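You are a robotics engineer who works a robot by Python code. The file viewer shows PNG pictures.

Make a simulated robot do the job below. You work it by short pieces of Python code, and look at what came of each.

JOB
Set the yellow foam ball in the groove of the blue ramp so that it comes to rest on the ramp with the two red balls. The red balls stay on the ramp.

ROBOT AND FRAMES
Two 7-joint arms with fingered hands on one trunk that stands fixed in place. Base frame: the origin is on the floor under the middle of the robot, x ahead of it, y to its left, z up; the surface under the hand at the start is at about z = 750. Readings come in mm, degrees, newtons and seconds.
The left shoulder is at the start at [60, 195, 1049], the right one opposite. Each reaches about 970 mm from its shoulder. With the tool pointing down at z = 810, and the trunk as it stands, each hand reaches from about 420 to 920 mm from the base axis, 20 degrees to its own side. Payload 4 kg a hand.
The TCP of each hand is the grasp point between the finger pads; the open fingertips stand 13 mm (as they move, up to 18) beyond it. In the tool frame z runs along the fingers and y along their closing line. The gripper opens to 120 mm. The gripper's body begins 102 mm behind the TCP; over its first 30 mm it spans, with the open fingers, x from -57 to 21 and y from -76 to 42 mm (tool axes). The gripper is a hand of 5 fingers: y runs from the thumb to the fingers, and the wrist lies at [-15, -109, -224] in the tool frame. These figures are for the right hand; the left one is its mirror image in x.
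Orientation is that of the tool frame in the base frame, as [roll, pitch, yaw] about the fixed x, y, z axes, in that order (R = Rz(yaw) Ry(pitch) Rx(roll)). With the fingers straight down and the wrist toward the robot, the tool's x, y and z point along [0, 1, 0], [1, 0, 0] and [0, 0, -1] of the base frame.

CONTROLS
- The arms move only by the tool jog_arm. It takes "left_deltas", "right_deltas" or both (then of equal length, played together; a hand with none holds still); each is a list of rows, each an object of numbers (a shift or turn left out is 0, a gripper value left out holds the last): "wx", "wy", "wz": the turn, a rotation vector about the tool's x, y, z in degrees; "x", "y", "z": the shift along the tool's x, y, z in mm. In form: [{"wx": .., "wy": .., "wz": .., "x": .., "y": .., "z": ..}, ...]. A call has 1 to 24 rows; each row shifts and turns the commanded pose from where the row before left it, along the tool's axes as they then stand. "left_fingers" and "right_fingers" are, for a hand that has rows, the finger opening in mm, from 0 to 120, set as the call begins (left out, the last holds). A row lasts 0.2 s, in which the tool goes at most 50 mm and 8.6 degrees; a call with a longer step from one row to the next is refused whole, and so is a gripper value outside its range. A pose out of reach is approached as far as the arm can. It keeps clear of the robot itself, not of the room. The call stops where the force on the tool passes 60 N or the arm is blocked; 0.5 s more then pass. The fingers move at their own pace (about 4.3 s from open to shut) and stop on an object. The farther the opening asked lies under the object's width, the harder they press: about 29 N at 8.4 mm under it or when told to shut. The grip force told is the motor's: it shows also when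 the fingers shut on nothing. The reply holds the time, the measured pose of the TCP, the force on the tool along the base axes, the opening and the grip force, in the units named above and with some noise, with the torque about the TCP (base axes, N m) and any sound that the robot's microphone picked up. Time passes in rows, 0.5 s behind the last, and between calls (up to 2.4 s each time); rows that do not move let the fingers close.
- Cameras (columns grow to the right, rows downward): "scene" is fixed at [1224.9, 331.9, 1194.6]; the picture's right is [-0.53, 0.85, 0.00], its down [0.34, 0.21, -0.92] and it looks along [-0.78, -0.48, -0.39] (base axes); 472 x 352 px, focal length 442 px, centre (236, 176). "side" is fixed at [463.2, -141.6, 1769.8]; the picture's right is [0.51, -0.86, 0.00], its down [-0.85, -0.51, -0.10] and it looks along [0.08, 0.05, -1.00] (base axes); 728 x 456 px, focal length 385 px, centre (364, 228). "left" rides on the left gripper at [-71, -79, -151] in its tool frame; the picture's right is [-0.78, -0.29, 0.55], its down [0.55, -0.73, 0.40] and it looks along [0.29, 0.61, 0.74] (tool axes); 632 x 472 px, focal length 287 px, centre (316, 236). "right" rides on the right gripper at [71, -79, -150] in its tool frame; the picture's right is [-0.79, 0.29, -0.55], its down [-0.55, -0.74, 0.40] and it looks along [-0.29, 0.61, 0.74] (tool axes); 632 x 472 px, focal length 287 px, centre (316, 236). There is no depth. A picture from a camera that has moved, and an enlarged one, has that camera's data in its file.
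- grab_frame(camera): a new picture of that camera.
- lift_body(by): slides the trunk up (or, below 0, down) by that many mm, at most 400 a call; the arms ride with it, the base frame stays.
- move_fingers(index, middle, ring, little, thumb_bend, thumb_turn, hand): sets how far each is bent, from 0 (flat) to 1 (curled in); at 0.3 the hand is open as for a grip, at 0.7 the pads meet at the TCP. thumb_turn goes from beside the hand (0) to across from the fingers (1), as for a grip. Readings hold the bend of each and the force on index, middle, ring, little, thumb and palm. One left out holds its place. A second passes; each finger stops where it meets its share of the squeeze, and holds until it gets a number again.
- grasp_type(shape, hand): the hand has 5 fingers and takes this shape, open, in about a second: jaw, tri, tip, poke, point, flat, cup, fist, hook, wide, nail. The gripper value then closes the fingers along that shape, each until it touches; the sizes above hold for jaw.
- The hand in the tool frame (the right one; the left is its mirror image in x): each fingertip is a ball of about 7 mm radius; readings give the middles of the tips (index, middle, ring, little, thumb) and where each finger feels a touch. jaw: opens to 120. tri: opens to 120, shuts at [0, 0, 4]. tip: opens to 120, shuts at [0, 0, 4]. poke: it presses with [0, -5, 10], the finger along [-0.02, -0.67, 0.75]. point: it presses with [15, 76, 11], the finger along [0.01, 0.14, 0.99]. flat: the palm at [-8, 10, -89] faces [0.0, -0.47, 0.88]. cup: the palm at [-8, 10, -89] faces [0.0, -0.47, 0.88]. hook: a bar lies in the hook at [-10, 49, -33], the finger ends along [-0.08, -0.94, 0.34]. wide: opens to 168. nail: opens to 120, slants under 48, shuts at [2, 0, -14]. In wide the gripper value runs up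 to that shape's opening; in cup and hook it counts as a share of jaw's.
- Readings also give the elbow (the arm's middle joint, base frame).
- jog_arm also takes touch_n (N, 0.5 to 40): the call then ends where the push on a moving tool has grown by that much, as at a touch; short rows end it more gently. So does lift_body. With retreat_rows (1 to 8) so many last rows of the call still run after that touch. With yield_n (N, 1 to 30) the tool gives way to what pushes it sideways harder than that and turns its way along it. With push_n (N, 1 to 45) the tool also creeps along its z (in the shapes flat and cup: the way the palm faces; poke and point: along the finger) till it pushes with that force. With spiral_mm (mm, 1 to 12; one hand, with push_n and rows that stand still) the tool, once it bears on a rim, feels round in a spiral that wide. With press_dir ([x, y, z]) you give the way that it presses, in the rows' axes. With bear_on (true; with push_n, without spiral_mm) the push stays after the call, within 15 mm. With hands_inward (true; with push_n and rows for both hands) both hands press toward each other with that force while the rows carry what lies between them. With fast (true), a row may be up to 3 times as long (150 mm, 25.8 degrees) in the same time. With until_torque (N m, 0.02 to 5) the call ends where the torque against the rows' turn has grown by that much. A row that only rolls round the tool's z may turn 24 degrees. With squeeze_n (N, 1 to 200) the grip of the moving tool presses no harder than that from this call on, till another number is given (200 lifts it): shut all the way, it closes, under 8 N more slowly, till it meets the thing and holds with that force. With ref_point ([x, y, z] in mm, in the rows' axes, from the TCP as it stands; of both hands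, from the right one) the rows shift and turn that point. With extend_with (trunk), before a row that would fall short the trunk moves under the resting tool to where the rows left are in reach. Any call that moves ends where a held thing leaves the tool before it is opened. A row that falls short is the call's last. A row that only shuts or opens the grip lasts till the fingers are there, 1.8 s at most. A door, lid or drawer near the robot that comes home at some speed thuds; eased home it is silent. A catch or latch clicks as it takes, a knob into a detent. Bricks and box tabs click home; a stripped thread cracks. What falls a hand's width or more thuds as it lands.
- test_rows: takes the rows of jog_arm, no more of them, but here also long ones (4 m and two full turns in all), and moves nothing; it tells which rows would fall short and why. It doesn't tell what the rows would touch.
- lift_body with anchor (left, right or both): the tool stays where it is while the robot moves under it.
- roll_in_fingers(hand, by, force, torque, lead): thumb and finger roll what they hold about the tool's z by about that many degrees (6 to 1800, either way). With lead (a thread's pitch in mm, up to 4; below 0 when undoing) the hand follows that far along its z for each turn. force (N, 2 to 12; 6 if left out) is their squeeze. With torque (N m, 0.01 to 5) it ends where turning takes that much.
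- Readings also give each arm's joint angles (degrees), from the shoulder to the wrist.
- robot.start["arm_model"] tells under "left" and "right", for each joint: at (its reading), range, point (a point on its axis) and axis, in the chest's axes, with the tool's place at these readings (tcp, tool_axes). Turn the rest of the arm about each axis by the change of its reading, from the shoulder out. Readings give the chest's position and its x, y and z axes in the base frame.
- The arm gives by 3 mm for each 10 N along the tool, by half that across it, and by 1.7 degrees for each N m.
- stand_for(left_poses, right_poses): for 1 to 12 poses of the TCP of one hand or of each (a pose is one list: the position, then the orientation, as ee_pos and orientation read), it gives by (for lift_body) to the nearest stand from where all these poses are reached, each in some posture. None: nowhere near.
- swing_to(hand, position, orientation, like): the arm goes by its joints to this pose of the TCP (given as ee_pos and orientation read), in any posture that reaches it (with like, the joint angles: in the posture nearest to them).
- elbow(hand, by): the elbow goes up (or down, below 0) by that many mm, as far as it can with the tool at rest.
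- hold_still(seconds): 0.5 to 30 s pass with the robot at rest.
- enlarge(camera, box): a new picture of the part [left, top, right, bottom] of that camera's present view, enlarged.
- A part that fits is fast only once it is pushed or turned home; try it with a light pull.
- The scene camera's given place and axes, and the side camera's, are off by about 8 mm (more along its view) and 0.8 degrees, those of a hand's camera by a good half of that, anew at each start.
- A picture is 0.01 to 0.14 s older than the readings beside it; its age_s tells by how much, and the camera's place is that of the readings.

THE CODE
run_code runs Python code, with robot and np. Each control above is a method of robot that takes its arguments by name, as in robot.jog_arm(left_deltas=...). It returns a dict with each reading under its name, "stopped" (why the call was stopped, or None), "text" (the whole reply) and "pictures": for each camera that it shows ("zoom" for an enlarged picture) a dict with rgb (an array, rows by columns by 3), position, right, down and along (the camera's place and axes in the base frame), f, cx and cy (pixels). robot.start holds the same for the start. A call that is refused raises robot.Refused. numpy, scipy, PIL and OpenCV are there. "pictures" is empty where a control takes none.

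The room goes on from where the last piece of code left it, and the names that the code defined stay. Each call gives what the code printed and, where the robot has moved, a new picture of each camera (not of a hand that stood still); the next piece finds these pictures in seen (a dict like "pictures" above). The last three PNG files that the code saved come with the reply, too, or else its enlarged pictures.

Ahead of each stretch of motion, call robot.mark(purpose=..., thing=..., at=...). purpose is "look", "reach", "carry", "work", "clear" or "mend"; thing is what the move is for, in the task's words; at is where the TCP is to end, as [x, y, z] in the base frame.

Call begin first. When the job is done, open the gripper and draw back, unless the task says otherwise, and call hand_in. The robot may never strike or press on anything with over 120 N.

Request:
begin()

```text
The code runs in /workdir/runs/start0.
time_s: 0.0
left_ee_pos: [561.3, 154.5, 1018.6]
left_orientation: [180.0, 0.0, 90.0]
left_force: [0.8, -0.3, -0.2]
left_moment: [-0.04, -0.01, 0.0]
left_gripper_width: 119.7
left_grip_force: 0.0
left_shape: jaw
left_bend: [0.3, 0.3, 0.3, 0.3, 0.3, 0.97]
left_finger forces: [0.0, 0.0, 0.0, 0.0, 0.0, 0.1]
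left_fingertips: [[-6.2, 67.0, 5.6], [11.0, 66.8, 4.6], [28.6, 67.6, 0.6], [42.3, 69.7, -17.6], [-0.2, -66.4, 2.1]]
left_joint angles: [4.2, 6.8, 21.8, 127.1, -68.1, 30.8, 66.1]
left_elbow: [135.4, 305.4, 1377.9]
right_ee_pos: [459.3, -357.4, 1058.7]
right_orientation: [-179.9, 0.1, 90.0]
right_force: [0.3, -0.8, -0.7]
right_moment: [0.01, -0.02, -0.01]
right_gripper_width: 119.5
right_grip_force: 0.1
right_shape: jaw
right_bend: [0.3, 0.3, 0.3, 0.3, 0.3, 0.97]
right_finger forces: [0.1, 0.0, 0.0, 0.1, 0.1, 0.1]
right_fingertips: [[5.9, 67.1, 4.7], [-11.5, 66.8, 4.7], [-28.3, 68.1, -0.1], [-43.1, 69.6, -17.8], [0.1, -67.1, 2.6]]
right_joint angles: [22.8, -14.7, 15.1, 125.1, -15.6, 30.3, -2.8]
right_elbow: [14.4, -286.7, 1389.0]
trunk travel left (down, up): [-471.0, 119.0]
chest position: [0.3, -0.3, 1049.3]
chest axes: [[1.0, -0.0002, -0.0011], [0.0002, 1.0, 0.0003], [0.0011, -0.0003, 1.0]]
at 0 s; pictures: scene, right, left, side
```

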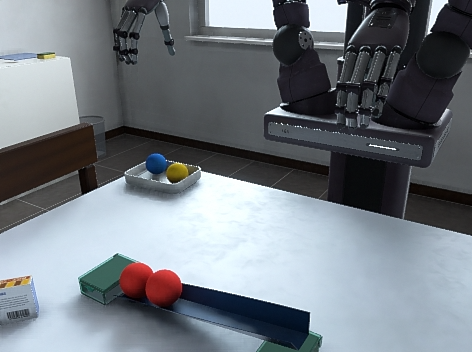

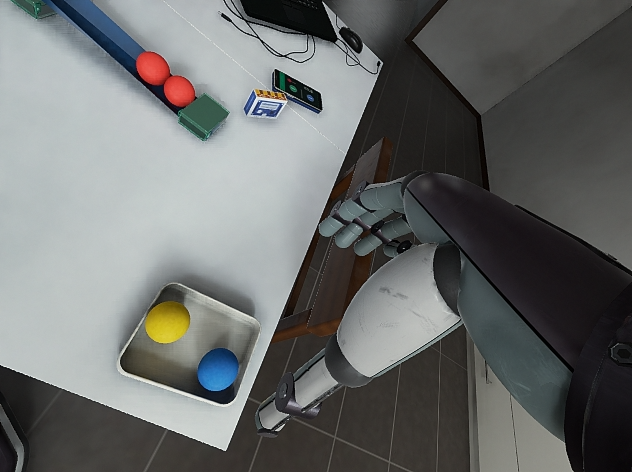

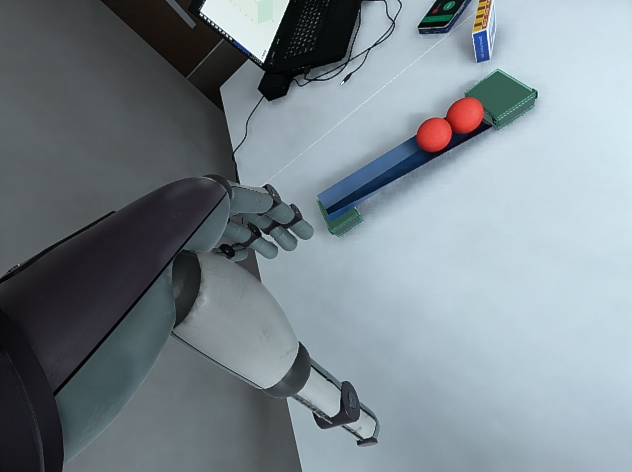

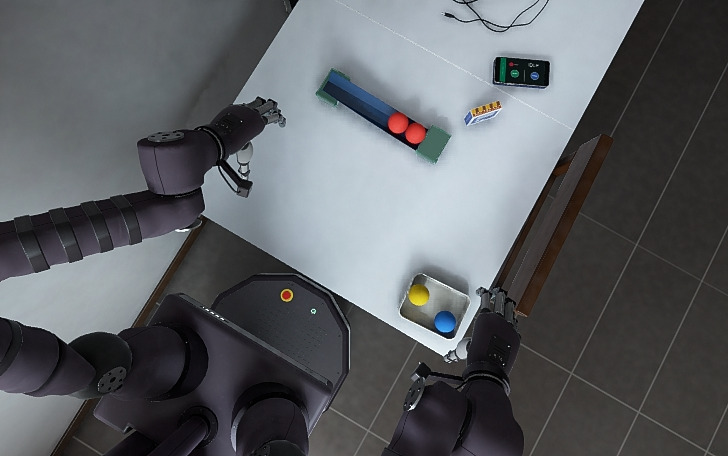

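```python
from PIL import Image
print(robot.start.keys())
for k,v in robot.start['pictures'].items():
    print(k,{a:(b if a!='rgb' else b.shape) for a,b in v.items()})
def sv(r,name,key='zoom'):
    p=r['pictures'][key]; Image.fromarray(np.asarray(p['rgb']).astype(np.uint8)).save(name); 
    print(name,{a:(b if a!='rgb' else b.shape) for a,b in p.items()}); return p
z1=sv(robot.enlarge(camera='scene',box=[60,230,340,352]),'a.png')
z2=sv(robot.enlarge(camera='side',box=[300,55,470,175]),'b.png')
z3=sv(robot.enlarge(camera='left',box=[300,55,550,245]),'c.png')
```

```text
dict_keys(['stopped', 'text', 'time_s', 'left_ee_pos', 'left_orientation', 'left_force', 'left_moment', 'left_gripper_width', 'left_grip_force', 'left_shape', 'left_bend', 'left_finger forces', 'left_fingertips', 'left_joint angles', 'left_elbow', 'right_ee_pos', 'right_orientation', 'right_force', 'right_moment', 'right_gripper_width', 'right_grip_force', 'right_shape', 'right_bend', 'right_finger forces', 'right_fingertips', 'right_joint angles', 'right_elbow', 'trunk travel left (down, up)', 'chest position', 'chest axes', 'pictures', 'arm_model'])
scene {'position': array([1224.9,  331.9, 1194.6]), 'right': array([-0.5253,  0.8509,  0.    ]), 'down': array([ 0.3352,  0.2069, -0.9191]), 'along': array([-0.7821, -0.4828, -0.3939]), 'f': 441.8, 'cx': 236.0, 'cy': 176.0, 'age_s': 0.033, 'rgb': (352, 472, 3)}
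right {'position': array([ 381.4, -287.5, 1208.6]), 'right': array([ 0.292 , -0.7855,  0.5457]), 'down': array([-0.736 , -0.5489, -0.3962]), 'along': array([ 0.6107, -0.2859, -0.7385]), 'f': 286.8, 'cx': 316.0, 'cy': 236.0, 'age_s': 0.028, 'rgb': (472, 632, 3)}
left {'position': array([ 481.1,   82.9, 1167.5]), 'right': array([-0.2915, -0.7843, -0.5478]), 'down': array([-0.734 ,  0.5506, -0.3976]), 'along': array([ 0.6134,  0.2861, -0.7362]), 'f': 286.8, 'cx': 316.0, 'cy': 236.0, 'age_s': 0.015, 'rgb': (472, 632, 3)}
side {'position': array([ 463.2, -141.6, 1769.8]), 'right': array([ 0.512, -0.859,  0.   ]), 'down': array([-0.8549, -0.5095, -0.0981]), 'along': array([ 0.0843,  0.0502, -0.9952]), 'f': 385.1, 'cx': 364.0, 'cy': 228.0, 'age_s': 0.028, 'rgb': (456, 728, 3)}
a.png {'position': array([1224.9,  331.9, 1194.6]), 'right': array([-0.5253,  0.8509,  0.    ]), 'down': array([ 0.3352,  0.2069, -0.9191]), 'along': array([-0.7821, -0.4828, -0.3939]), 'f': 744.7, 'cx': 296.7, 'cy': 55.3, 'age_s': 0.033, 'rgb': (352, 472, 3)}
b.png {'position': array([ 463.2, -141.6, 1769.8]), 'right': array([ 0.512, -0.859,  0.   ]), 'down': array([-0.8549, -0.5095, -0.0981]), 'along': array([ 0.0843,  0.0502, -0.9952]), 'f': 1463.4, 'cx': 284.2, 'cy': 657.4, 'age_s': 0.028, 'rgb': (456, 728, 3)}
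c.png {'position': array([ 481.1,   82.9, 1167.5]), 'right': array([-0.2915, -0.7843, -0.5478]), 'down': array([-0.734 ,  0.5506, -0.3976]), 'along': array([ 0.6134,  0.2861, -0.7362]), 'f': 712.5, 'cx': 45.2, 'cy': 449.6, 'age_s': 0.015, 'rgb': (472, 632, 3)}
at 0 s; pictures: a.png, b.png, c.png
```

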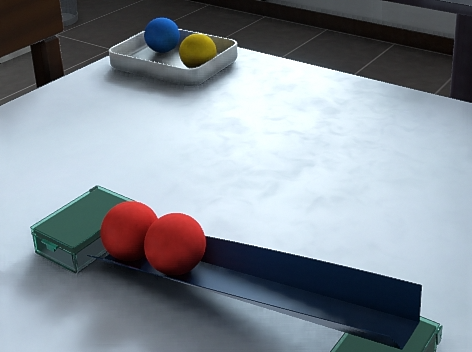

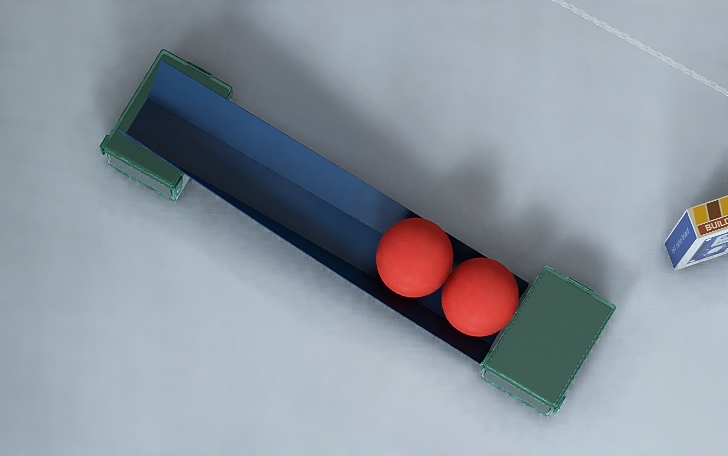

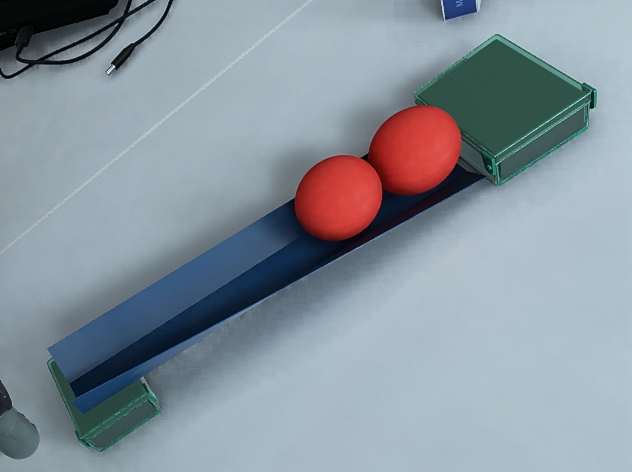

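```python
z4=sv(robot.enlarge(camera='right',box=[100,270,290,420]),'a.png')
z5=sv(robot.enlarge(camera='right',box=[0,0,240,180]),'b.png')
z6=sv(robot.enlarge(camera='side',box=[380,260,500,350]),'c.png')
```

```text
a.png {'position': array([ 381.4, -287.5, 1208.6]), 'right': array([ 0.292 , -0.7855,  0.5457]), 'down': array([-0.736 , -0.5489, -0.3962]), 'along': array([ 0.6107, -0.2859, -0.7385]), 'f': 902.5, 'cx': 696.7, 'cy': -107.0, 'age_s': 0.028, 'rgb': (472, 632, 3)}
b.png {'position': array([ 381.4, -287.5, 1208.6]), 'right': array([ 0.292 , -0.7855,  0.5457]), 'down': array([-0.736 , -0.5489, -0.3962]), 'along': array([ 0.6107, -0.2859, -0.7385]), 'f': 752.0, 'cx': 828.6, 'cy': 618.8, 'age_s': 0.028, 'rgb': (472, 632, 3)}
c.png {'position': array([ 463.2, -141.6, 1769.8]), 'right': array([ 0.512, -0.859,  0.   ]), 'down': array([-0.8549, -0.5095, -0.0981]), 'along': array([ 0.0843,  0.0502, -0.9952]), 'f': 1951.2, 'cx': -21.1, 'cy': -162.1, 'age_s': 0.028, 'rgb': (456, 728, 3)}
at 0 s; pictures: a.png, b.png, c.png
```

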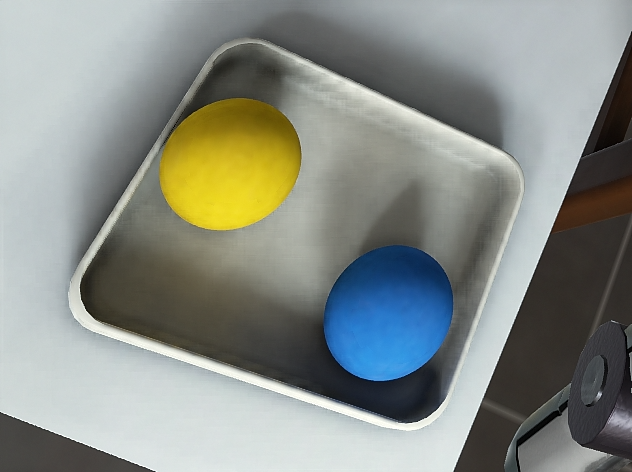

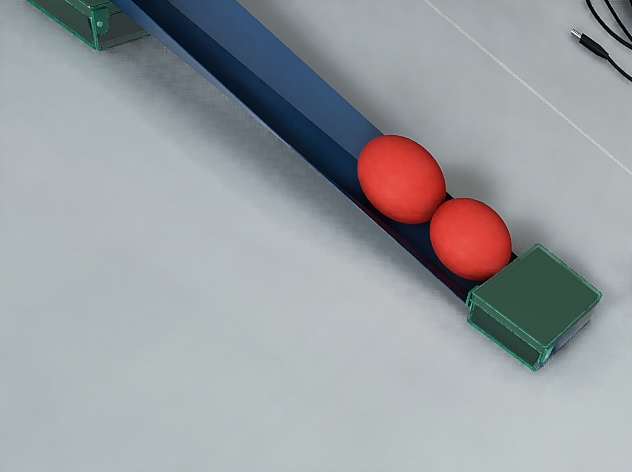

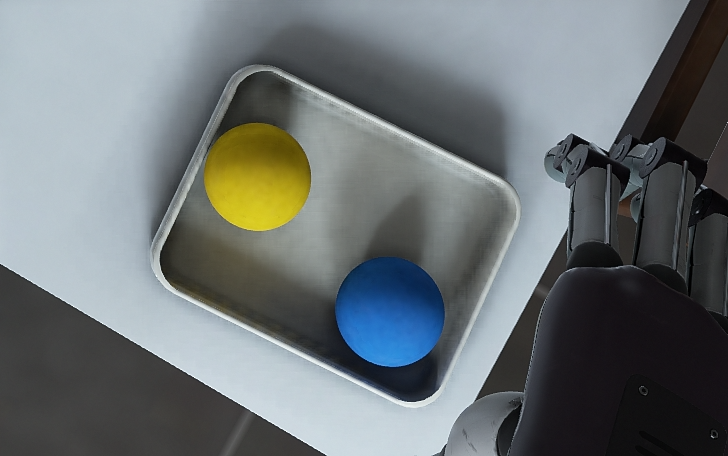

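```python
import cv2
from scipy import ndimage as ni
from scipy.optimize import least_squares
from scipy.spatial.transform import Rotation as Rot
def ray(p,u,v):
    u=np.asarray(u,float);v=np.asarray(v,float)
    d=np.multiply.outer((u-p['cx'])/p['f'],p['right'])+np.multiply.outer((v-p['cy'])/p['f'],p['down'])+p['along']
    return d/np.linalg.norm(d,axis=-1,keepdims=True)
def proj(p,X):
    d=np.asarray(X,float)-p['position']; z=d@p['along']
    return np.stack([p['cx']+p['f']*(d@p['right'])/z,p['cy']+p['f']*(d@p['down'])/z],-1)
def onz(p,u,v,z):
    d=ray(p,u,v); return p['position']+d*((z-p['position'][2])/d[2])
def tri(rays):
    A=np.zeros((3,3));b=np.zeros(3)
    for o,d in rays:
        M=np.eye(3)-np.outer(d,d);A+=M;b+=M@o
    X=np.linalg.solve(A,b)
    return X,[np.linalg.norm(np.cross(X-o,d)) for o,d in rays]
def mask(p,col):
    im=np.asarray(p['rgb']).astype(float);r,g,b=im[...,0],im[...,1],im[...,2]
    if col=='y': m=(r>1.8*b+8)&(g>1.6*b+6)&(g>0.6*r)
    if col=='r': m=(r>1.7*g+10)&(r>1.7*b+10)
    if col=='b': m=(b>1.9*r+10)&(b>1.2*g)
    return ni.binary_fill_holes(ni.binary_opening(m,iterations=1))
def cone(p,col,uv,rpx):
    m=mask(p,col); lab,n=ni.label(m); l=lab[int(uv[1]),int(uv[0])]; assert l>0
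    m=(lab==l)
    big=cv2.resize(m.astype(np.uint8),None,fx=4,fy=4,interpolation=cv2.INTER_NEAREST)
    c=max(cv2.findContours(big,cv2.RETR_EXTERNAL,cv2.CHAIN_APPROX_NONE)[0],key=len)[:,0,:]/4+0.125
    c=c[np.linalg.norm(c-uv,axis=1)<rpx*1.3]
    D=ray(p,c[:,0],c[:,1])
    def f(x):
        a=ray(p,x[0],x[1]); return (np.arccos(np.clip(D@a,-1,1))-x[2])*p['f']
    a0=np.median(np.arccos(np.clip(D@ray(p,*uv),-1,1)))
    s=least_squares(f,[uv[0],uv[1],a0],loss='cauchy',f_scale=0.5,x_scale=[1,1,1e-3])
    return p['position'],ray(p,s.x[0],s.x[1]),s.x[2],s.x[:2]
obs={'Y':[(z1,'y',(197,50),19),(z4,'y',(230,163),70),(z6,'y',(257,177),54)],
'B':[(z1,'b',(162,35),18),(z4,'b',(388,313),66),(z6,'b',(390,312),55)],
'R1':[(z1,'r',(128,230),30),(z2,'r',(480,297),39),(z3,'r',(415,150),45),(z5,'r',(471,238),41)],
'R2':[(z1,'r',(175,245),31),(z2,'r',(414,257),39),(z3,'r',(338,198),43),(z5,'r',(401,179),44)]}
C={}
for k,o in obs.items():
    cs=[cone(*a) for a in o]; C[k]=cs
    X,e=tri([(c[0],c[1]) for c in cs])
    print(k,X.round(1),np.round(e,1),[round(np.linalg.norm(X-c[0])*np.sin(c[2]),1) for c in cs],[c[3].round(1) for c in cs])
    for c in cs: print('    ',(c[0]+c[1]*np.dot(X-c[0],c[1])).round(1))
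```

```text
Y [ 471.  -300.8  783.2] [1.7 3.8 2.8] [np.float64(24.6), np.float64(26.2), np.float64(26.5)] [array([197.6,  51.2]), array([232.2, 162.7]), array([257. , 176.4])]
     [ 469.9 -299.6  783.4]
     [ 471.3 -304.6  783.4]
     [ 471.9 -298.2  782.8]
B [ 446.3 -389.2  782.8] [2.8 3.3 1.9] [np.float64(26.6), np.float64(26.2), np.float64(26.8)] [array([162.4,  34.5]), array([389.7, 312.2]), array([389.5, 312.5])]
     [ 444.6 -387.1  782.2]
     [ 446.4 -392.4  783.6]
     [ 447.8 -388.2  782.5]
R1 [833.  -83.8 780.5] [5.6 4.2 7.4 8.2] [np.float64(25.7), np.float64(27.1), np.float64(26.4), np.float64(26.5)] [array([130.4, 230.8]), array([479.4, 297.8]), array([413.7, 151.6]), array([471.1, 240. ])]
     [831.8 -86.9 784.9]
     [832.6 -79.6 780.6]
     [832.9 -77.  777.5]
     [834.9 -91.6 778.9]
R2 [832.1 -31.6 786.8] [5.6 4.  7.7 8.3] [np.float64(25.7), np.float64(27.1), np.float64(26.5), np.float64(26.6)] [array([174.9, 243.6]), array([414.8, 259.1]), array([338.2, 198.9]), array([402.7, 181.1])]
     [831.  -35.1 791.1]
     [831.3 -27.7 787. ]
     [831.7 -24.4 784.4]
     [834.5 -39.3 784.9]
at 0 s; pictures: none, as the robot has not moved
```

```python
z7=sv(robot.enlarge(camera='scene',box=[245,287,333,352]),'a.png')
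z8=sv(robot.enlarge(camera='side',box=[290,55,411,131]),'b.png')
z9=sv(robot.enlarge(camera='left',box=[300,165,406,244]),'c.png')
```

```text
a.png {'position': array([1224.9,  331.9, 1194.6]), 'right': array([-0.5253,  0.8509,  0.    ]), 'down': array([ 0.3352,  0.2069, -0.9191]), 'along': array([-0.7821, -0.4828, -0.3939]), 'f': 2369.6, 'cx': -48.3, 'cy': -592.0, 'age_s': 0.033, 'rgb': (352, 472, 3)}
b.png {'position': array([ 463.2, -141.6, 1769.8]), 'right': array([ 0.512, -0.859,  0.   ]), 'down': array([-0.8549, -0.5095, -0.0981]), 'along': array([ 0.0843,  0.0502, -0.9952]), 'f': 2310.6, 'cx': 445.0, 'cy': 1038.0, 'age_s': 0.028, 'rgb': (456, 728, 3)}
c.png {'position': array([ 481.1,   82.9, 1167.5]), 'right': array([-0.2915, -0.7843, -0.5478]), 'down': array([-0.734 ,  0.5506, -0.3976]), 'along': array([ 0.6134,  0.2861, -0.7362]), 'f': 1710.0, 'cx': 95.4, 'cy': 423.8, 'age_s': 0.015, 'rgb': (472, 632, 3)}
at 0 s; pictures: a.png, b.png, c.png
```

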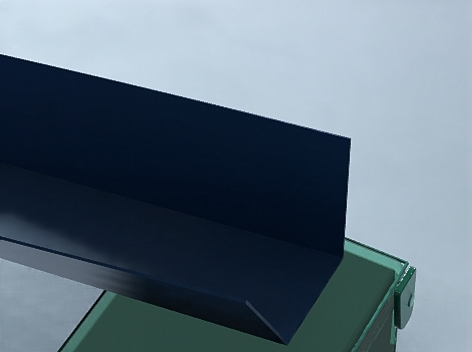

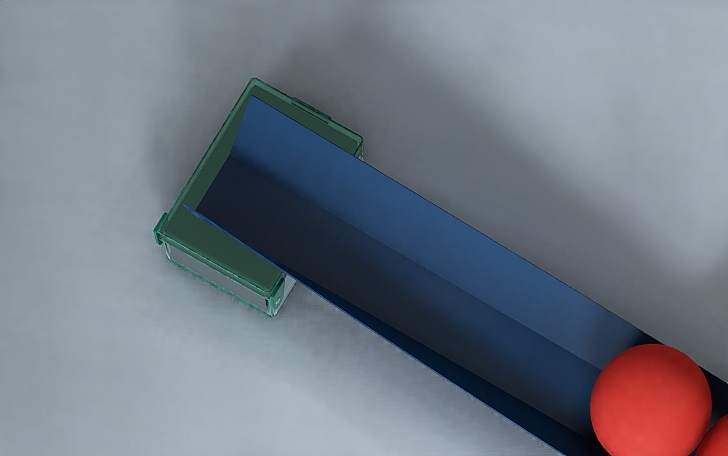

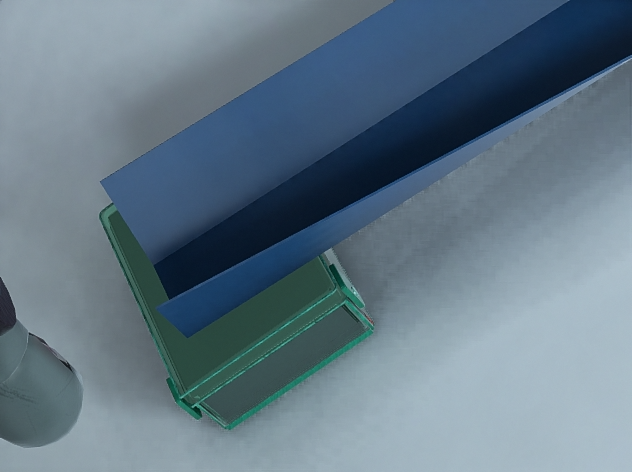

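```python
camof={id(z1):'scene',id(z7):'scene',id(z2):'side',id(z6):'side',id(z8):'side',id(z3):'left',id(z9):'left',id(z4):'right',id(z5):'right'}
pts={'NT':[(z7,351,138),(z8,184,205),(z9,159,307)],'NB':[(z7,343,256),(z9,187,338)],
'FB':[(z7,288,345),(z8,231,153),(z9,153,266)],'FT':[(z7,247,302),(z8,251,96),(z9,100,181)],
'box1':[(z2,616,307),(z3,498,34),(z5,602,293),(z1,31,229)],
}
O=[]
for k,o in obs.items():
    for a,c in zip(o,C[k]): O.append((k,camof[id(a[0])],c[0],c[1],c[2] if camof[id(a[0])]!='scene' else None))
for k,o in pts.items():
    for p,u,v in o: O.append((k,camof[id(p)],p['position'],ray(p,u,v),None))
names=list(obs)+list(pts); cams=['scene','side','left','right']
X0=np.array([tri([(o[2],o[3]) for o in O if o[0]==k])[0] for k in names])
def res(x):
    cp=x[:24].reshape(4,6); X=x[25:].reshape(-1,3); r=[]
    for i,c in enumerate(cams):
        s=1 if i<2 else 0.55
        r+=list(cp[i,:3]/(5*s))+list(cp[i,3:]/(0.5*s))
    for k,c,o,d,a in O:
        i=cams.index(c); o2=o+cp[i,:3]; d2=Rot.from_rotvec(np.radians(cp[i,3:])).apply(d)
        v=X[names.index(k)]-o2; n=np.linalg.norm(v)
        r+=list((v/n-d2)/0.0012)
        if a is not None: r.append((n*np.sin(a)-x[24])/0.4)
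    return np.array(r)
s=least_squares(res,np.r_[np.zeros(24),26.3,X0.ravel()])
CP=s.x[:24].reshape(4,6);print(CP.round(2),s.x[24],s.cost)
P=dict(zip(names,s.x[25:].reshape(-1,3)))
for k in names: print(k,P[k].round(1))
def corr(p,c):
    i=cams.index(c);q=dict(p);R=Rot.from_rotvec(np.radians(CP[i,3:]))
    q['position']=p['position']+CP[i,:3]
    for a in ('right','down','along'): q[a]=R.apply(p[a])
    return q
a,b,c=corr(z4,'right'),corr(z6,'side'),corr(z1,'scene')
for z in (770,775,780):
    print(z)
    print([onz(a,u,v,z)[:2].round() for u,v in [(240,39),(522,172),(425,428),(71,312)]])
    print([onz(b,u,v,z)[:2].round() for u,v in [(250,66),(520,202),(425,406),(152,268)]])
    print([onz(c,u,v,z)[:2].round() for u,v in [(195,72),(109,53),(237,43)]])
print(robot.start['arm_model']['right'])
```

```text
[[ 2.38  7.51 -0.4  -0.02 -0.32  0.22]
 [ 0.52 -0.65 -2.66 -0.02 -0.01 -0.6 ]
 [ 0.67 -4.52  0.29 -0.25 -0.04 -0.16]
 [-1.55  2.44  0.64  0.28  0.11  0.15]] 26.76201805529233 10.403460645868941
Y [ 470.8 -300.1  775.4]
B [ 445.7 -390.   774.3]
R1 [834.1 -84.8 778. ]
R2 [833.4 -32.4 784.4]
NT [800.1 182.9 812.4]
NB [808.3 186.8 784.7]
FB [840.6 187.  784.6]
FT [858.2 183.8 810.3]
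box1 [ 876.9 -170.1  775.3]
770
[array([ 519., -273.]), array([ 527., -420.]), array([ 413., -427.]), array([ 401., -282.])]
[array([ 517., -271.]), array([ 527., -422.]), array([ 414., -429.]), array([ 405., -278.])]
[array([ 519., -266.]), array([ 533., -414.]), array([ 406., -279.])]
775
[array([ 517., -273.]), array([ 526., -419.]), array([ 412., -426.]), array([ 401., -282.])]
[array([ 517., -270.]), array([ 526., -420.]), array([ 415., -428.]), array([ 405., -277.])]
[array([ 528., -259.]), array([ 541., -405.]), array([ 415., -271.])]
780
[array([ 516., -274.]), array([ 524., -417.]), array([ 412., -424.]), array([ 401., -282.])]
[array([ 517., -269.]), array([ 526., -419.]), array([ 415., -426.]), array([ 405., -276.])]
[array([ 536., -252.]), array([ 549., -396.]), array([ 425., -264.])]
{'at': [22.84, -14.75, 15.13, 125.11, -15.59, 30.26, -2.85], 'range': [[-129.0, 129.0], [-84.0, 118.0], [-147.0, 147.0], [2.0, 147.0], [-164.0, 164.0], [-115.0, 115.0], [-172.0, 172.0]], 'point': [[59.0, -137.4, -155.7], [58.9, -194.4, 0.4], [34.0, -219.6, 100.0], [12.1, -285.9, 339.5], [130.0, -300.4, 328.9], [349.2, -371.3, 234.1], [391.4, -371.3, 178.2]], 'axis': [[0.001, 0.3427, -0.9395], [0.3878, 0.8658, 0.3162], [-0.2356, -0.2385, 0.9421], [0.1418, 0.9506, 0.2761], [0.9221, -0.0253, -0.3863], [0.0398, 0.9988, 0.0295], [0.6024, -0.0005, -0.7982]], 'slides': [False, False, False, False, False, False, False], 'tcp': [458.0, -356.4, 10.5], 'tool_axes': [[0.0002, 1.0, -0.0005], [1.0, -0.0002, 0.0007], [0.0007, -0.0005, -1.0]]}
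at 0 s; pictures: none, as the robot has not moved
```

```python
def ortho(p,x0,x1,y0,y1,z,s=4):
    xs=np.arange(x1,x0,-1/s);ys=np.arange(y1,y0,-1/s)
    XX,YY=np.meshgrid(xs,ys,indexing='ij');ZZ=z(XX,YY) if callable(z) else np.full_like(XX,z)
    uv=proj(p,np.stack([XX,YY,ZZ],-1)).astype(np.float32)-0.5
    im=cv2.remap(np.asarray(p['rgb']).astype(np.uint8),uv[...,0],uv[...,1],cv2.INTER_CUBIC)
    for x in range(int(np.ceil(x0/20))*20,int(x1),20):
        cv2.line(im,(0,int((x1-x)*s)),(12,int((x1-x)*s)),(255,0,0),1);cv2.putText(im,str(x),(14,int((x1-x)*s)+4),0,0.35,(255,0,0))
    for y in range(int(np.ceil(y0/20))*20,int(y1),20):
        cv2.line(im,(int((y1-y)*s),0),(int((y1-y)*s),12),(255,0,0),1);cv2.putText(im,str(y),(int((y1-y)*s)-14,24),0,0.35,(255,0,0))
    return im
z10=robot.enlarge(camera='scene',box=[115,140,210,205])['pictures']['zoom']
Image.fromarray(np.asarray(z10['rgb'])).save('b.png')
Image.fromarray(np.hstack([ortho(q,385,545,-380,-255,768) for q in (corr(z4,'right'),corr(z6,'side'),corr(z10,'scene'))])).save('a.png')
AM=robot.start['arm_model']['right']
def fk(q,chest=np.array([0.3,-0.3,1049.3])):
    R=np.eye(3);t=np.zeros(3);pp=[]
    for i in range(7):
        p=np.array(AM['point'][i]);pp.append(R@p+t+chest)
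        Ri=Rot.from_rotvec(np.radians(q[i]-AM['at'][i])*np.array(AM['axis'][i])).as_matrix()
        t=R@(p-Ri@p)+t;R=R@Ri
    return R@np.array(AM['tcp'])+t+chest,R@np.array(AM['tool_axes']).T,pp
R0=Rot.from_euler('xyz',[180,0,90],degrees=True)
def ori(yaw,tilt=0,rx=0): return Rot.from_euler('x',rx,degrees=True)*Rot.from_euler('y',-tilt,degrees=True)*Rot.from_euler('z',yaw,degrees=True)*R0
def rows_from(p,R,poses):
    rows=[]
    for p2,R2 in poses:
        d=R.inv().apply(np.asarray(p2,float)-p);w=np.degrees((R.inv()*R2).as_rotvec())
        rows.append(dict(x=float(d[0]),y=float(d[1]),z=float(d[2]),wx=float(w[0]),wy=float(w[1]),wz=float(w[2])))
        p,R=np.asarray(p2,float),R2
    return rows
p0=np.array(robot.start['right_ee_pos']);Rs=Rot.from_euler('xyz',robot.start['right_orientation'],degrees=True)
for yaw,tilt in [(0,0),(90,25),(90,35),(80,20),(80,25),(80,30),(70,20),(70,25)]:
    R=ori(yaw,tilt);w=np.array([829,50,803])+R.apply([-15,-109,-224])
    r=robot.test_rows(right_deltas=rows_from(p0,Rs,[([470,-300,785],ori(20)),([480,-290,880],ori(20)),([800,50,880],R),([829,50,803],R)]))
    print(yaw,tilt,np.linalg.norm(w-[60,-195,1049]).round(),r['text'])
```

```text
0 0 699.0 every row is in reach
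right fingertips at the last pose, as now bent (base frame): [[896.0, 57.0, 799.0], [896.0, 40.0, 799.0], [897.0, 23.0, 804.0], [898.0, 8.0, 822.0], [762.0, 51.0, 802.0]]
90 25 702.0 every row is in reach
right fingertips at the last pose, as now bent (base frame): [[826.0, 118.0, 797.0], [841.0, 118.0, 805.0], [855.0, 119.0, 816.0], [861.0, 120.0, 839.0], [830.0, -16.0, 802.0]]
90 35 669.0 every row is in reach
right fingertips at the last pose, as now bent (base frame): [[827.0, 118.0, 797.0], [841.0, 118.0, 807.0], [852.0, 119.0, 821.0], [854.0, 120.0, 844.0], [830.0, -16.0, 803.0]]
80 20 703.0 every row is in reach
right fingertips at the last pose, as now bent (base frame): [[836.0, 118.0, 802.0], [852.0, 115.0, 807.0], [866.0, 113.0, 818.0], [874.0, 112.0, 840.0], [819.0, -15.0, 798.0]]
80 25 685.0 every row is in reach
right fingertips at the last pose, as now bent (base frame): [[837.0, 118.0, 802.0], [852.0, 115.0, 809.0], [865.0, 113.0, 821.0], [871.0, 111.0, 844.0], [820.0, -15.0, 798.0]]
80 30 669.0 every row is in reach
right fingertips at the last pose, as now bent (base frame): [[837.0, 118.0, 803.0], [851.0, 115.0, 811.0], [863.0, 113.0, 824.0], [867.0, 111.0, 847.0], [820.0, -15.0, 797.0]]
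70 20 686.0 every row is in reach
right fingertips at the last pose, as now bent (base frame): [[847.0, 116.0, 806.0], [862.0, 110.0, 811.0], [876.0, 105.0, 821.0], [883.0, 101.0, 843.0], [808.0, -12.0, 795.0]]
70 25 670.0 every row is in reach
right fingertips at the last pose, as now bent (base frame): [[847.0, 116.0, 807.0], [861.0, 110.0, 814.0], [874.0, 105.0, 826.0], [880.0, 101.0, 848.0], [809.0, -12.0, 793.0]]
at 0 s; pictures: scene, side, b.png, a.png
```

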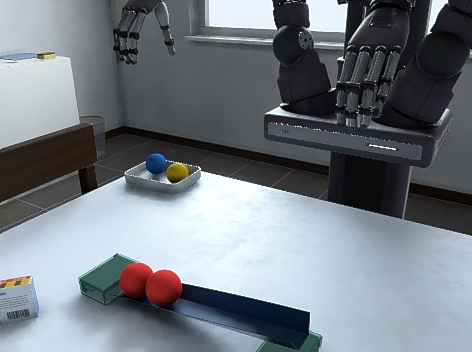

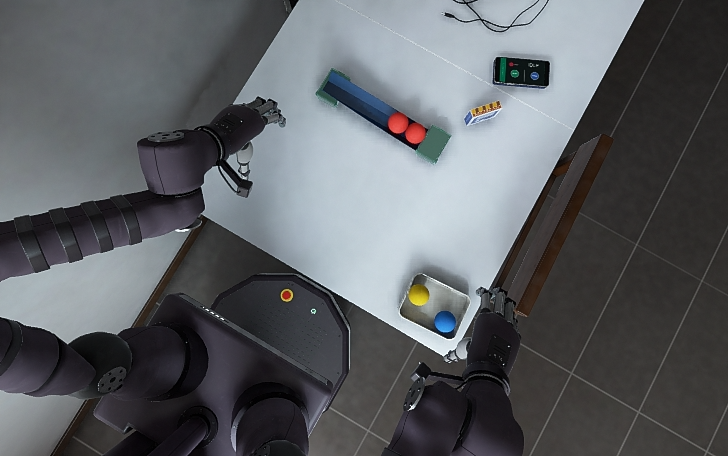

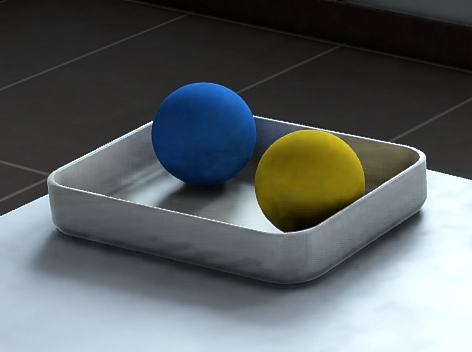

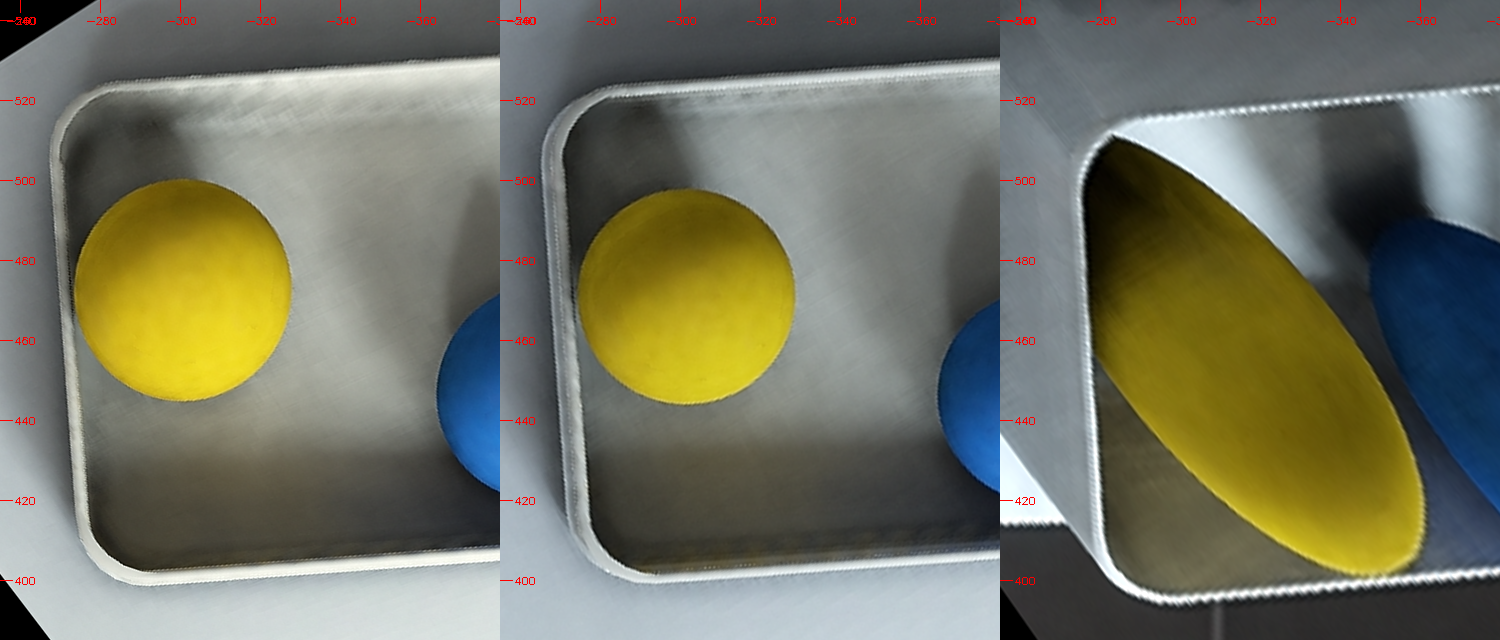

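```python
from scipy.spatial.transform import Slerp
def show(r):
    for k in ('stopped','time_s','right_ee_pos','right_orientation','right_force','right_gripper_width','right_grip_force','right_bend','right_finger forces','right_fingertips','right_joint angles','right_elbow','chest position'): print(k,r.get(k))
    print([l for l in r['text'].split('\n') if not l.startswith(('left_','right_','chest','trunk')) or 'touch' in l])
def ease(t): return t*t*(3-2*t)
def bez(cp,t):
    cp=[np.asarray(c,float) for c in cp]
    while len(cp)>1: cp=[a*(1-t)+b*t for a,b in zip(cp,cp[1:])]
    return cp[0]
cur=[p0,Rs]
def go(cps,R,n,e=ease,**kw):
    sl=Slerp([0,1],Rot.concatenate([cur[1],R]))
    poses=[(bez([cur[0]]+list(cps),e(i/n)),sl(e(i/n))) for i in range(1,n+1)]
    r=robot.jog_arm(right_deltas=rows_from(cur[0],cur[1],poses),**kw)
    cur[0],cur[1]=poses[-1]
    return r
robot.mark(purpose='reach',thing='yellow foam ball',at=[471,-301,784])
r=robot.grasp_type(shape='tri',hand='right');print(r['right_fingertips'])
r=go([[471,-301,930],[471,-301,850]],ori(12),11,right_fingers=66);show(r);r1=r
```

```text
[[8.5, 66.3, 5.4], [-9.9, 67.1, 4.8], [-22.7, -11.2, -58.4], [-38.0, -11.9, -66.9], [0.2, -67.2, 1.6]]
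stopped None
time_s 5.1
right_ee_pos [471.9, -299.3, 850.5]
right_orientation [179.8, -0.1, 102.2]
right_force [0.1, 0.7, -1.3]
right_gripper_width 65.6
right_grip_force 0.1
right_bend [0.48, 0.48, 0.95, 0.96, 0.48, 1.0]
right_finger forces [0.0, 0.1, 0.0, 0.0, 0.0, 0.0]
right_fingertips [[9.2, 39.7, 5.9], [-9.3, 40.0, 4.9], [-23.0, -9.6, -66.3], [-37.5, -11.4, -73.5], [1.1, -41.7, 3.6]]
right_joint angles [129.4, -36.1, 102.0, 145.3, -62.3, -37.9, 39.8]
right_elbow [224.4, -158.2, 1360.6]
chest position [0.8, -0.0, 1049.3]
['time_s: 5.1', "right joints allow a turn about the tool's z of: [150.0, 0.0]"]
at 5 s; pictures: scene, right, side
```

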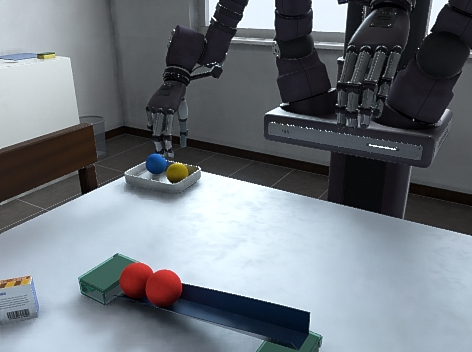

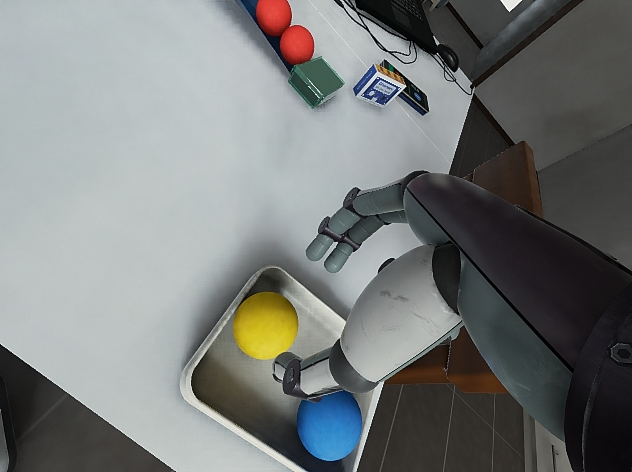

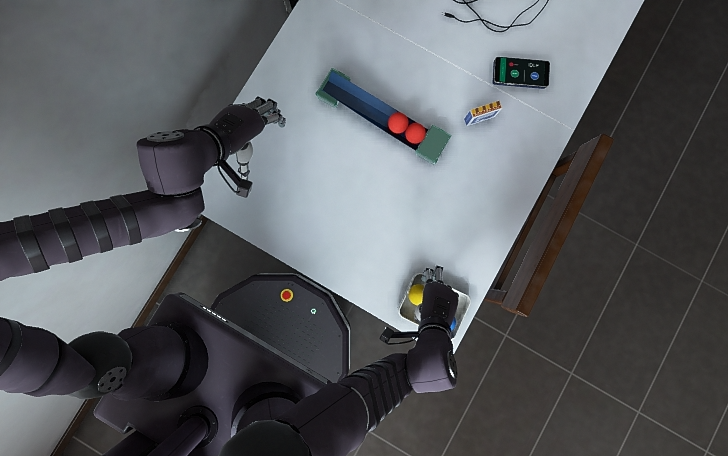

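```python
r=robot.enlarge(camera='right',box=[175,200,415,472]);z11=sv(r,'a.png');print(r.keys())
z12=sv(robot.enlarge(camera='right',box=[220,0,380,120]),'b.png')
z13=sv(robot.enlarge(camera='scene',box=[110,110,225,200]),'c.png')
print(seen['right']['position'],r1['pictures'].keys())
```

```text
a.png {'position': array([ 378.9, -247.2, 1000.8]), 'right': array([ 0.4483, -0.7063,  0.5479]), 'down': array([-0.5997, -0.6921, -0.4015]), 'along': array([ 0.6628, -0.1486, -0.7339]), 'f': 497.7, 'cx': 352.4, 'cy': 62.5, 'age_s': 0.017, 'rgb': (472, 632, 3)}
dict_keys(['stopped', 'text', '1.74 times; it has an f, cx and cy of its own', 'pictures'])
b.png {'position': array([ 378.9, -247.2, 1000.8]), 'right': array([ 0.4483, -0.7063,  0.5479]), 'down': array([-0.5997, -0.6921, -0.4015]), 'along': array([ 0.6628, -0.1486, -0.7339]), 'f': 1128.1, 'cx': 378.9, 'cy': 928.3, 'age_s': 0.017, 'rgb': (472, 632, 3)}
c.png {'position': array([1224.9,  331.9, 1194.6]), 'right': array([-0.5253,  0.8509,  0.    ]), 'down': array([ 0.3352,  0.2069, -0.9191]), 'along': array([-0.7821, -0.4828, -0.3939]), 'f': 1727.9, 'cx': 503.9, 'cy': 258.1, 'age_s': 0.023, 'rgb': (352, 472, 3)}
[ 378.9 -247.2 1000.8] dict_keys([])
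at 5 s; pictures: a.png, b.png, c.png
```

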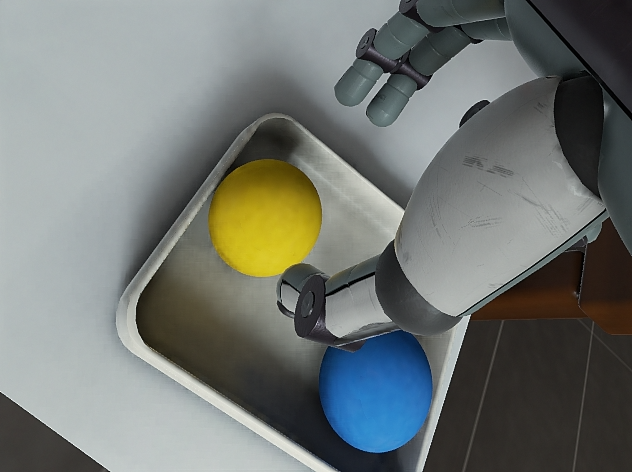

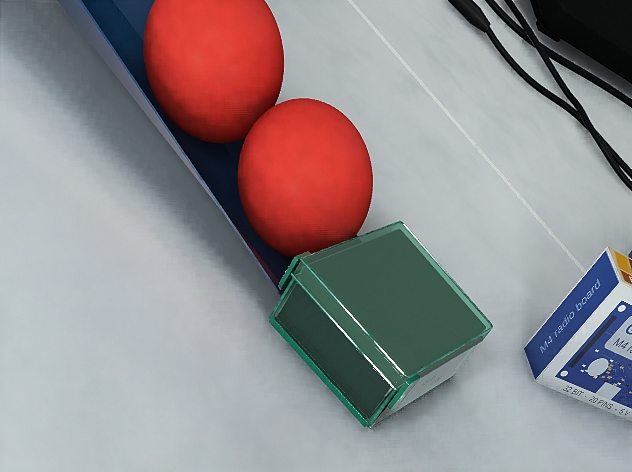

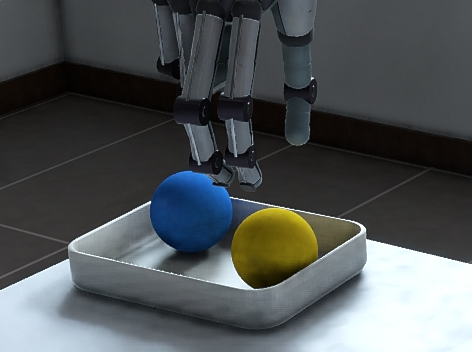

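```python
def tips(r):
    R=Rot.from_euler('xyz',r['right_orientation'],degrees=True)
    return np.array(r['right_ee_pos'])+R.apply(np.array(r['right_fingertips']))
T=tips(r1);print(T.round(1));print(proj(z11,T[[0,1,4]]).round(1),proj(corr(z13,'scene'),T[[0,1,4]]).round(1))
camof.update({id(z10):'scene',id(z11):'right',id(z12):'right',id(z13):'scene'})
OB=[] # name, pic, dir, angle, sigma
def addball(k,p,col,uv,rp,ang=True):
    c=cone(p,col,uv,rp);OB.append((k,p,c[1],c[2] if ang and camof[id(p)]!='scene' else None,1));return c
for k,o in obs.items():
    for a in o: addball(k,*a)
for k,o in pts.items():
    for p,u,v in o: OB.append((k,p,ray(p,u,v),None,1))
for a in [('Y',z11,'y',(265,217),58),('B',z11,'b',(375,392),58),('R1',z12,'r',(305,178),74),('R2',z12,'r',(213,55),78),('Y',z13,'y',(274,251),43),('B',z13,'b',(191,212),41)]:
    c=addball(*a);print(a[0],c[3].round(1),(c[0]+c[1]*26.5/np.sin(c[2])).round(1))
OB.append(('box1',z12,ray(z12,493,326),None,1))
for X,p,u,v in [(T[0],z11,349,92),(T[1],z11,381,112),(T[4],z11,296,284),(T[4],z13,297,134),(T[0],z13,250,179)]:
    OB.append((X,p,ray(p,u,v),None,1.5))
def corr2(p,cp=None):
    cp=(CP if cp is None else cp)[cams.index(camof[id(p)])]
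    M=np.array([p['right'],p['down'],p['along']]).T
    R=Rot.from_rotvec(M@np.radians(cp[3:]));q=dict(p);q['position']=p['position']+M@cp[:3];q['R']=R
    for a in ('right','down','along'): q[a]=R.apply(p[a])
    return q
def BA():
    global CP,P,RAD
    names=list(dict.fromkeys(o[0] for o in OB if isinstance(o[0],str)))
    X0=np.array([tri([(o[1]['position'],o[2]) for o in OB if isinstance(o[0],str) and o[0]==k])[0] for k in names])
    def res(x):
        cp=x[:24].reshape(4,6); X=x[25:].reshape(-1,3); r=[]
        for i,c in enumerate(cams):
            s=1 if i<2 else 0.55
            r+=list(cp[i,:3]/(np.array([5,5,8])*s))+list(cp[i,3:]/(0.5*s))
        Q={}
        for k,p,d,a,sg in OB:
            if id(p) not in Q: Q[id(p)]=corr2(p,cp)
            q=Q[id(p)]
            v=(X[names.index(k)] if isinstance(k,str) else k)-q['position']; n=np.linalg.norm(v)
            sig=np.hypot(0.6,0.0018*n) if camof[id(p)] in('left','right') else 0.001*n
            r+=list((v-n*q['R'].apply(d))/(sig*sg))
            if a is not None: r.append((n*np.sin(a)-x[24])/0.3)
        r.append((np.linalg.norm(X[names.index('R1')]-X[names.index('R2')])-2*x[24])/0.4)
        return np.array(r)
    s=least_squares(res,np.r_[np.zeros(24),26.3,X0.ravel()],loss='soft_l1')
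    CP=s.x[:24].reshape(4,6);RAD=s.x[24];print(CP.round(2),RAD,s.cost)
    P=dict(zip(names,s.x[25:].reshape(-1,3)))
    for k in names: print(k,P[k].round(1))
BA()
R=ori(80,28)
print(robot.test_rows(right_deltas=rows_from(cur[0],cur[1],[([470,-301,815],ori(12)),([470,-301,780],ori(12)),([475,-298,850],ori(12)),([640,-120,900],ori(45,15)),([815,50,880],R),([829,50,803],R)]))['text'])
```

```text
[[ 508.8 -281.9  844.8]
 [ 513.  -299.9  845.7]
 [ 467.2 -324.   916.7]
 [ 468.5 -338.5  923.9]
 [ 430.9 -307.   846.8]]
[[345.7  83.7]
 [381.7 105.9]
 [292.5 291.8]] [[250.9 167.2]
 [222.1 162.2]
 [299.8 119.3]]
Y [266.  215.9] [ 473.4 -303.7  775.7]
B [375.1 382.2] [ 448.6 -393.5  774.6]
R1 [305.4 181.7] [838.3 -88.7 776.2]
R2 [214.5  58.8] [837.7 -36.  782.5]
Y [275.5 250.4] [ 461.1 -305.7  777.7]
B [191.8 211. ] [ 445.7 -386.6  781.9]
[[ 6.2   0.76 -8.79  0.05 -0.27  0.11]
 [ 0.29  0.88 -4.12  0.01  0.04  0.62]
 [ 0.93 -3.38 -6.35  0.25  0.12 -0.08]
 [-0.16 -3.11 -9.39 -0.03 -0.16 -0.05]] 26.66457975705366 13.706163013930619
Y [ 468.9 -299.8  782.8]
B [ 443.8 -389.5  782.1]
R1 [832.9 -84.7 783.7]
R2 [832.2 -31.9 790.1]
NT [799.2 183.9 817.5]
NB [807.4 187.5 789.8]
FB [839.9 187.9 789.7]
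FT [857.4 184.7 815.1]
box1 [ 875.9 -169.5  780.8]
right hand would fall short: row 1, 2, 3, 5, 6 (row 1: joint 1, 4 at its end (1 is at the shoulder); short by 25.0 mm and 0.0 degrees; another posture of the arm reaches the last pose; with extend_with the robot looks for a place from which the rows are in reach)
right fingertips at the last pose, as now bent (base frame): [[830.0, 92.0, 799.0], [845.0, 89.0, 807.0], [816.0, 37.0, 872.0], [825.0, 34.0, 885.0], [825.0, 11.0, 797.0]]
at 5 s; pictures: scene, side
```

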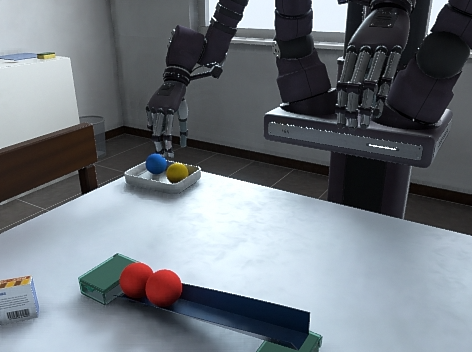

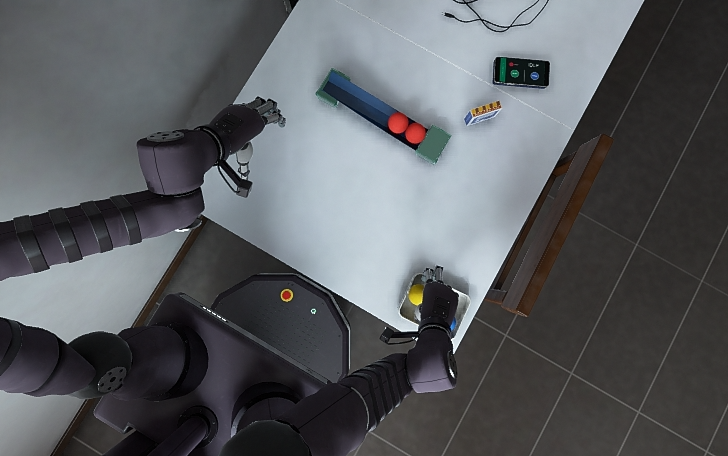

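```python
q1=np.array(r1['right_joint angles']);p,Rm,pp=fk(q1);print(p.round(1),np.round(pp[3]),np.round(pp[5]))
lim=np.array(AM['range'])
def ik(p,R,q0,fix=None,chest=np.array([0.3,-0.3,1049.3]),w=0.002):
    def f(q):
        a,b,pp=fk(q,chest);r=np.r_[a-p,5*np.degrees((Rot.from_matrix(b)*R.inv()).as_rotvec()),w*(q-q0)]
        if fix: r=np.r_[r,q[fix[0]]-fix[1]]
        return r
    s=least_squares(f,np.clip(q0,lim[:,0]+.1,lim[:,1]-.1),bounds=(lim[:,0],lim[:,1]))
    return s.x,np.linalg.norm(s.fun[:6]),fk(s.x,chest)[2][3]
for name,p,R in [('now',cur[0],cur[1]),('grasp',np.array([470,-301,783]),ori(12)),('place',np.array([829,50,803]),ori(80,28))]:
    print(name);q=q1.copy() if name!='place' else np.array([120,20,-60,50,0,0,0.])
    for j in range(125,-70,-15):
        q,e,el=ik(p,R,q,(0,j));print(q.round(),round(e,1),el.round())
r=robot.grab_frame(camera='right');print(r['text'])
z14=sv(robot.enlarge(camera='right',box=[285,205,390,284]),'a.png')
z15=sv(robot.enlarge(camera='right',box=[245,330,350,409]),'b.png')
z16=sv(robot.enlarge(camera='scene',box=[135,125,213,183]),'c.png')
```

```text
[ 470.3 -299.6  851.8] [ 223. -157. 1362.] [ 366. -337. 1075.]
now
[128. -52.  95. 145. -65. -53.  49.] 1.0 [ 262.  -83. 1318.]
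[127. -51.  95. 146. -64. -51.  48.] 5.1 [ 254.  -85. 1324.]
[126. -49.  95. 146. -64. -49.  48.] 9.5 [ 246.  -89. 1332.]
[124. -47.  95. 147. -64. -46.  47.] 14.1 [ 236.  -95. 1340.]
[123. -44.  95. 147. -63. -43.  46.] 18.8 [ 224. -104. 1350.]
[121. -41.  95. 147. -64. -39.  46.] 23.0 [ 213. -115. 1359.]
[120. -37.  95. 147. -64. -34.  45.] 28.2 [ 197. -134. 1370.]
[ 16.  10.   3. 133.  19.  -0. -51.] 7.8 [ 154. -335. 1361.]
[  4.  10.  -8. 132.  18.  -0. -48.] 1.7 [ 158. -323. 1365.]
[-10.  12. -27. 127.  50.   7. -81.] 0.0 [ 168. -308. 1367.]
[-25.  16. -46. 125.  67.  14. -97.] 0.0 [ 181. -283. 1371.]
[ -40.   26.  -68.  124.   81.   25. -107.] 0.0 [ 207. -227. 1370.]
[ -49.   57.  -92.  124.   98.   57. -107.] 1.7 [ 281.  -76. 1300.]
grasp
[129. -84.  99. 146. -47. -73.  57.] 28.9 [ 309.   29. 1165.]
[129. -84.  99. 146. -47. -73.  57.] 28.9 [ 309.   29. 1165.]
[129. -84.  99. 146. -47. -73.  57.] 28.9 [ 309.   29. 1165.]
[129. -84.  99. 146. -47. -73.  57.] 28.9 [ 309.   29. 1165.]
[129. -84.  99. 146. -47. -73.  57.] 28.9 [ 309.   29. 1165.]
[129. -84.  99. 146. -47. -73.  57.] 28.9 [ 309.   29. 1165.]
[129. -84.  99. 146. -47. -73.  57.] 28.9 [ 309.   29. 1165.]
[129. -84.  99. 146. -47. -73.  57.] 28.9 [ 309.   29. 1165.]
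[128. -84.  99. 147. -46. -72.  57.] 32.0 [ 305.   32. 1166.]
[127. -84.  99. 147. -46. -71.  58.] 35.6 [ 301.   36. 1167.]
[127. -84.  99. 147. -46. -71.  58.] 38.4 [ 298.   39. 1168.]
[126. -84.  99. 147. -46. -70.  59.] 41.3 [ 295.   42. 1169.]
[125. -84.  99. 147. -46. -69.  59.] 44.2 [ 291.   44. 1170.]
place
[ 129.  -84. -147.    2.  -60.   82.  -39.] 418.5 [ 266.   74. 1154.]
[ 129.  -84. -147.    2.  -60.   82.  -39.] 418.5 [ 266.   74. 1154.]
[ 129.  -84. -147.    2.  -60.   82.  -39.] 418.5 [ 266.   74. 1154.]
[ 129.  -84. -147.    2.  -60.   82.  -39.] 418.5 [ 266.   74. 1154.]
[ 129.  -84. -147.    2.  -60.   82.  -39.] 418.5 [ 266.   74. 1154.]
[ 129.  -84. -147.    2.  -60.   82.  -39.] 418.5 [ 266.   74. 1154.]
[ 129.  -84. -147.    2.  -60.   82.  -39.] 418.5 [ 266.   74. 1154.]
[ 129.  -84. -147.    2.  -60.   82.  -39.] 418.5 [ 266.   74. 1154.]
[ 129.  -84. -147.    2.  -60.   82.  -39.] 418.5 [ 266.   74. 1154.]
[ 129.  -84. -147.    2.  -60.   82.  -39.] 418.5 [ 266.   74. 1154.]
[ 129.  -84. -147.    2.  -60.   82.  -39.] 418.5 [ 266.   74. 1154.]
[ 129.  -84. -147.    2.  -60.   82.  -39.] 418.5 [ 266.   74. 1154.]
[ 129.  -84. -147.    2.  -60.   82.  -39.] 418.5 [ 266.   74. 1154.]
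taken
a.png {'position': array([ 378.9, -247.2, 1000.8]), 'right': array([ 0.4483, -0.7063,  0.5479]), 'down': array([-0.5997, -0.6921, -0.4015]), 'along': array([ 0.6628, -0.1486, -0.7339]), 'f': 1713.5, 'cx': 187.5, 'cy': 185.2, 'age_s': 0.017, 'rgb': (472, 632, 3)}
b.png {'position': array([ 378.9, -247.2, 1000.8]), 'right': array([ 0.4483, -0.7063,  0.5479]), 'down': array([-0.5997, -0.6921, -0.4015]), 'along': array([ 0.6628, -0.1486, -0.7339]), 'f': 1713.5, 'cx': 426.5, 'cy': -561.6, 'age_s': 0.017, 'rgb': (472, 632, 3)}
c.png {'position': array([1224.9,  331.9, 1194.6]), 'right': array([-0.5253,  0.8509,  0.    ]), 'down': array([ 0.3352,  0.2069, -0.9191]), 'along': array([-0.7821, -0.4828, -0.3939]), 'f': 2673.4, 'cx': 611.2, 'cy': 309.1, 'age_s': 0.023, 'rgb': (352, 472, 3)}
at 5 s; pictures: a.png, b.png, c.png
```

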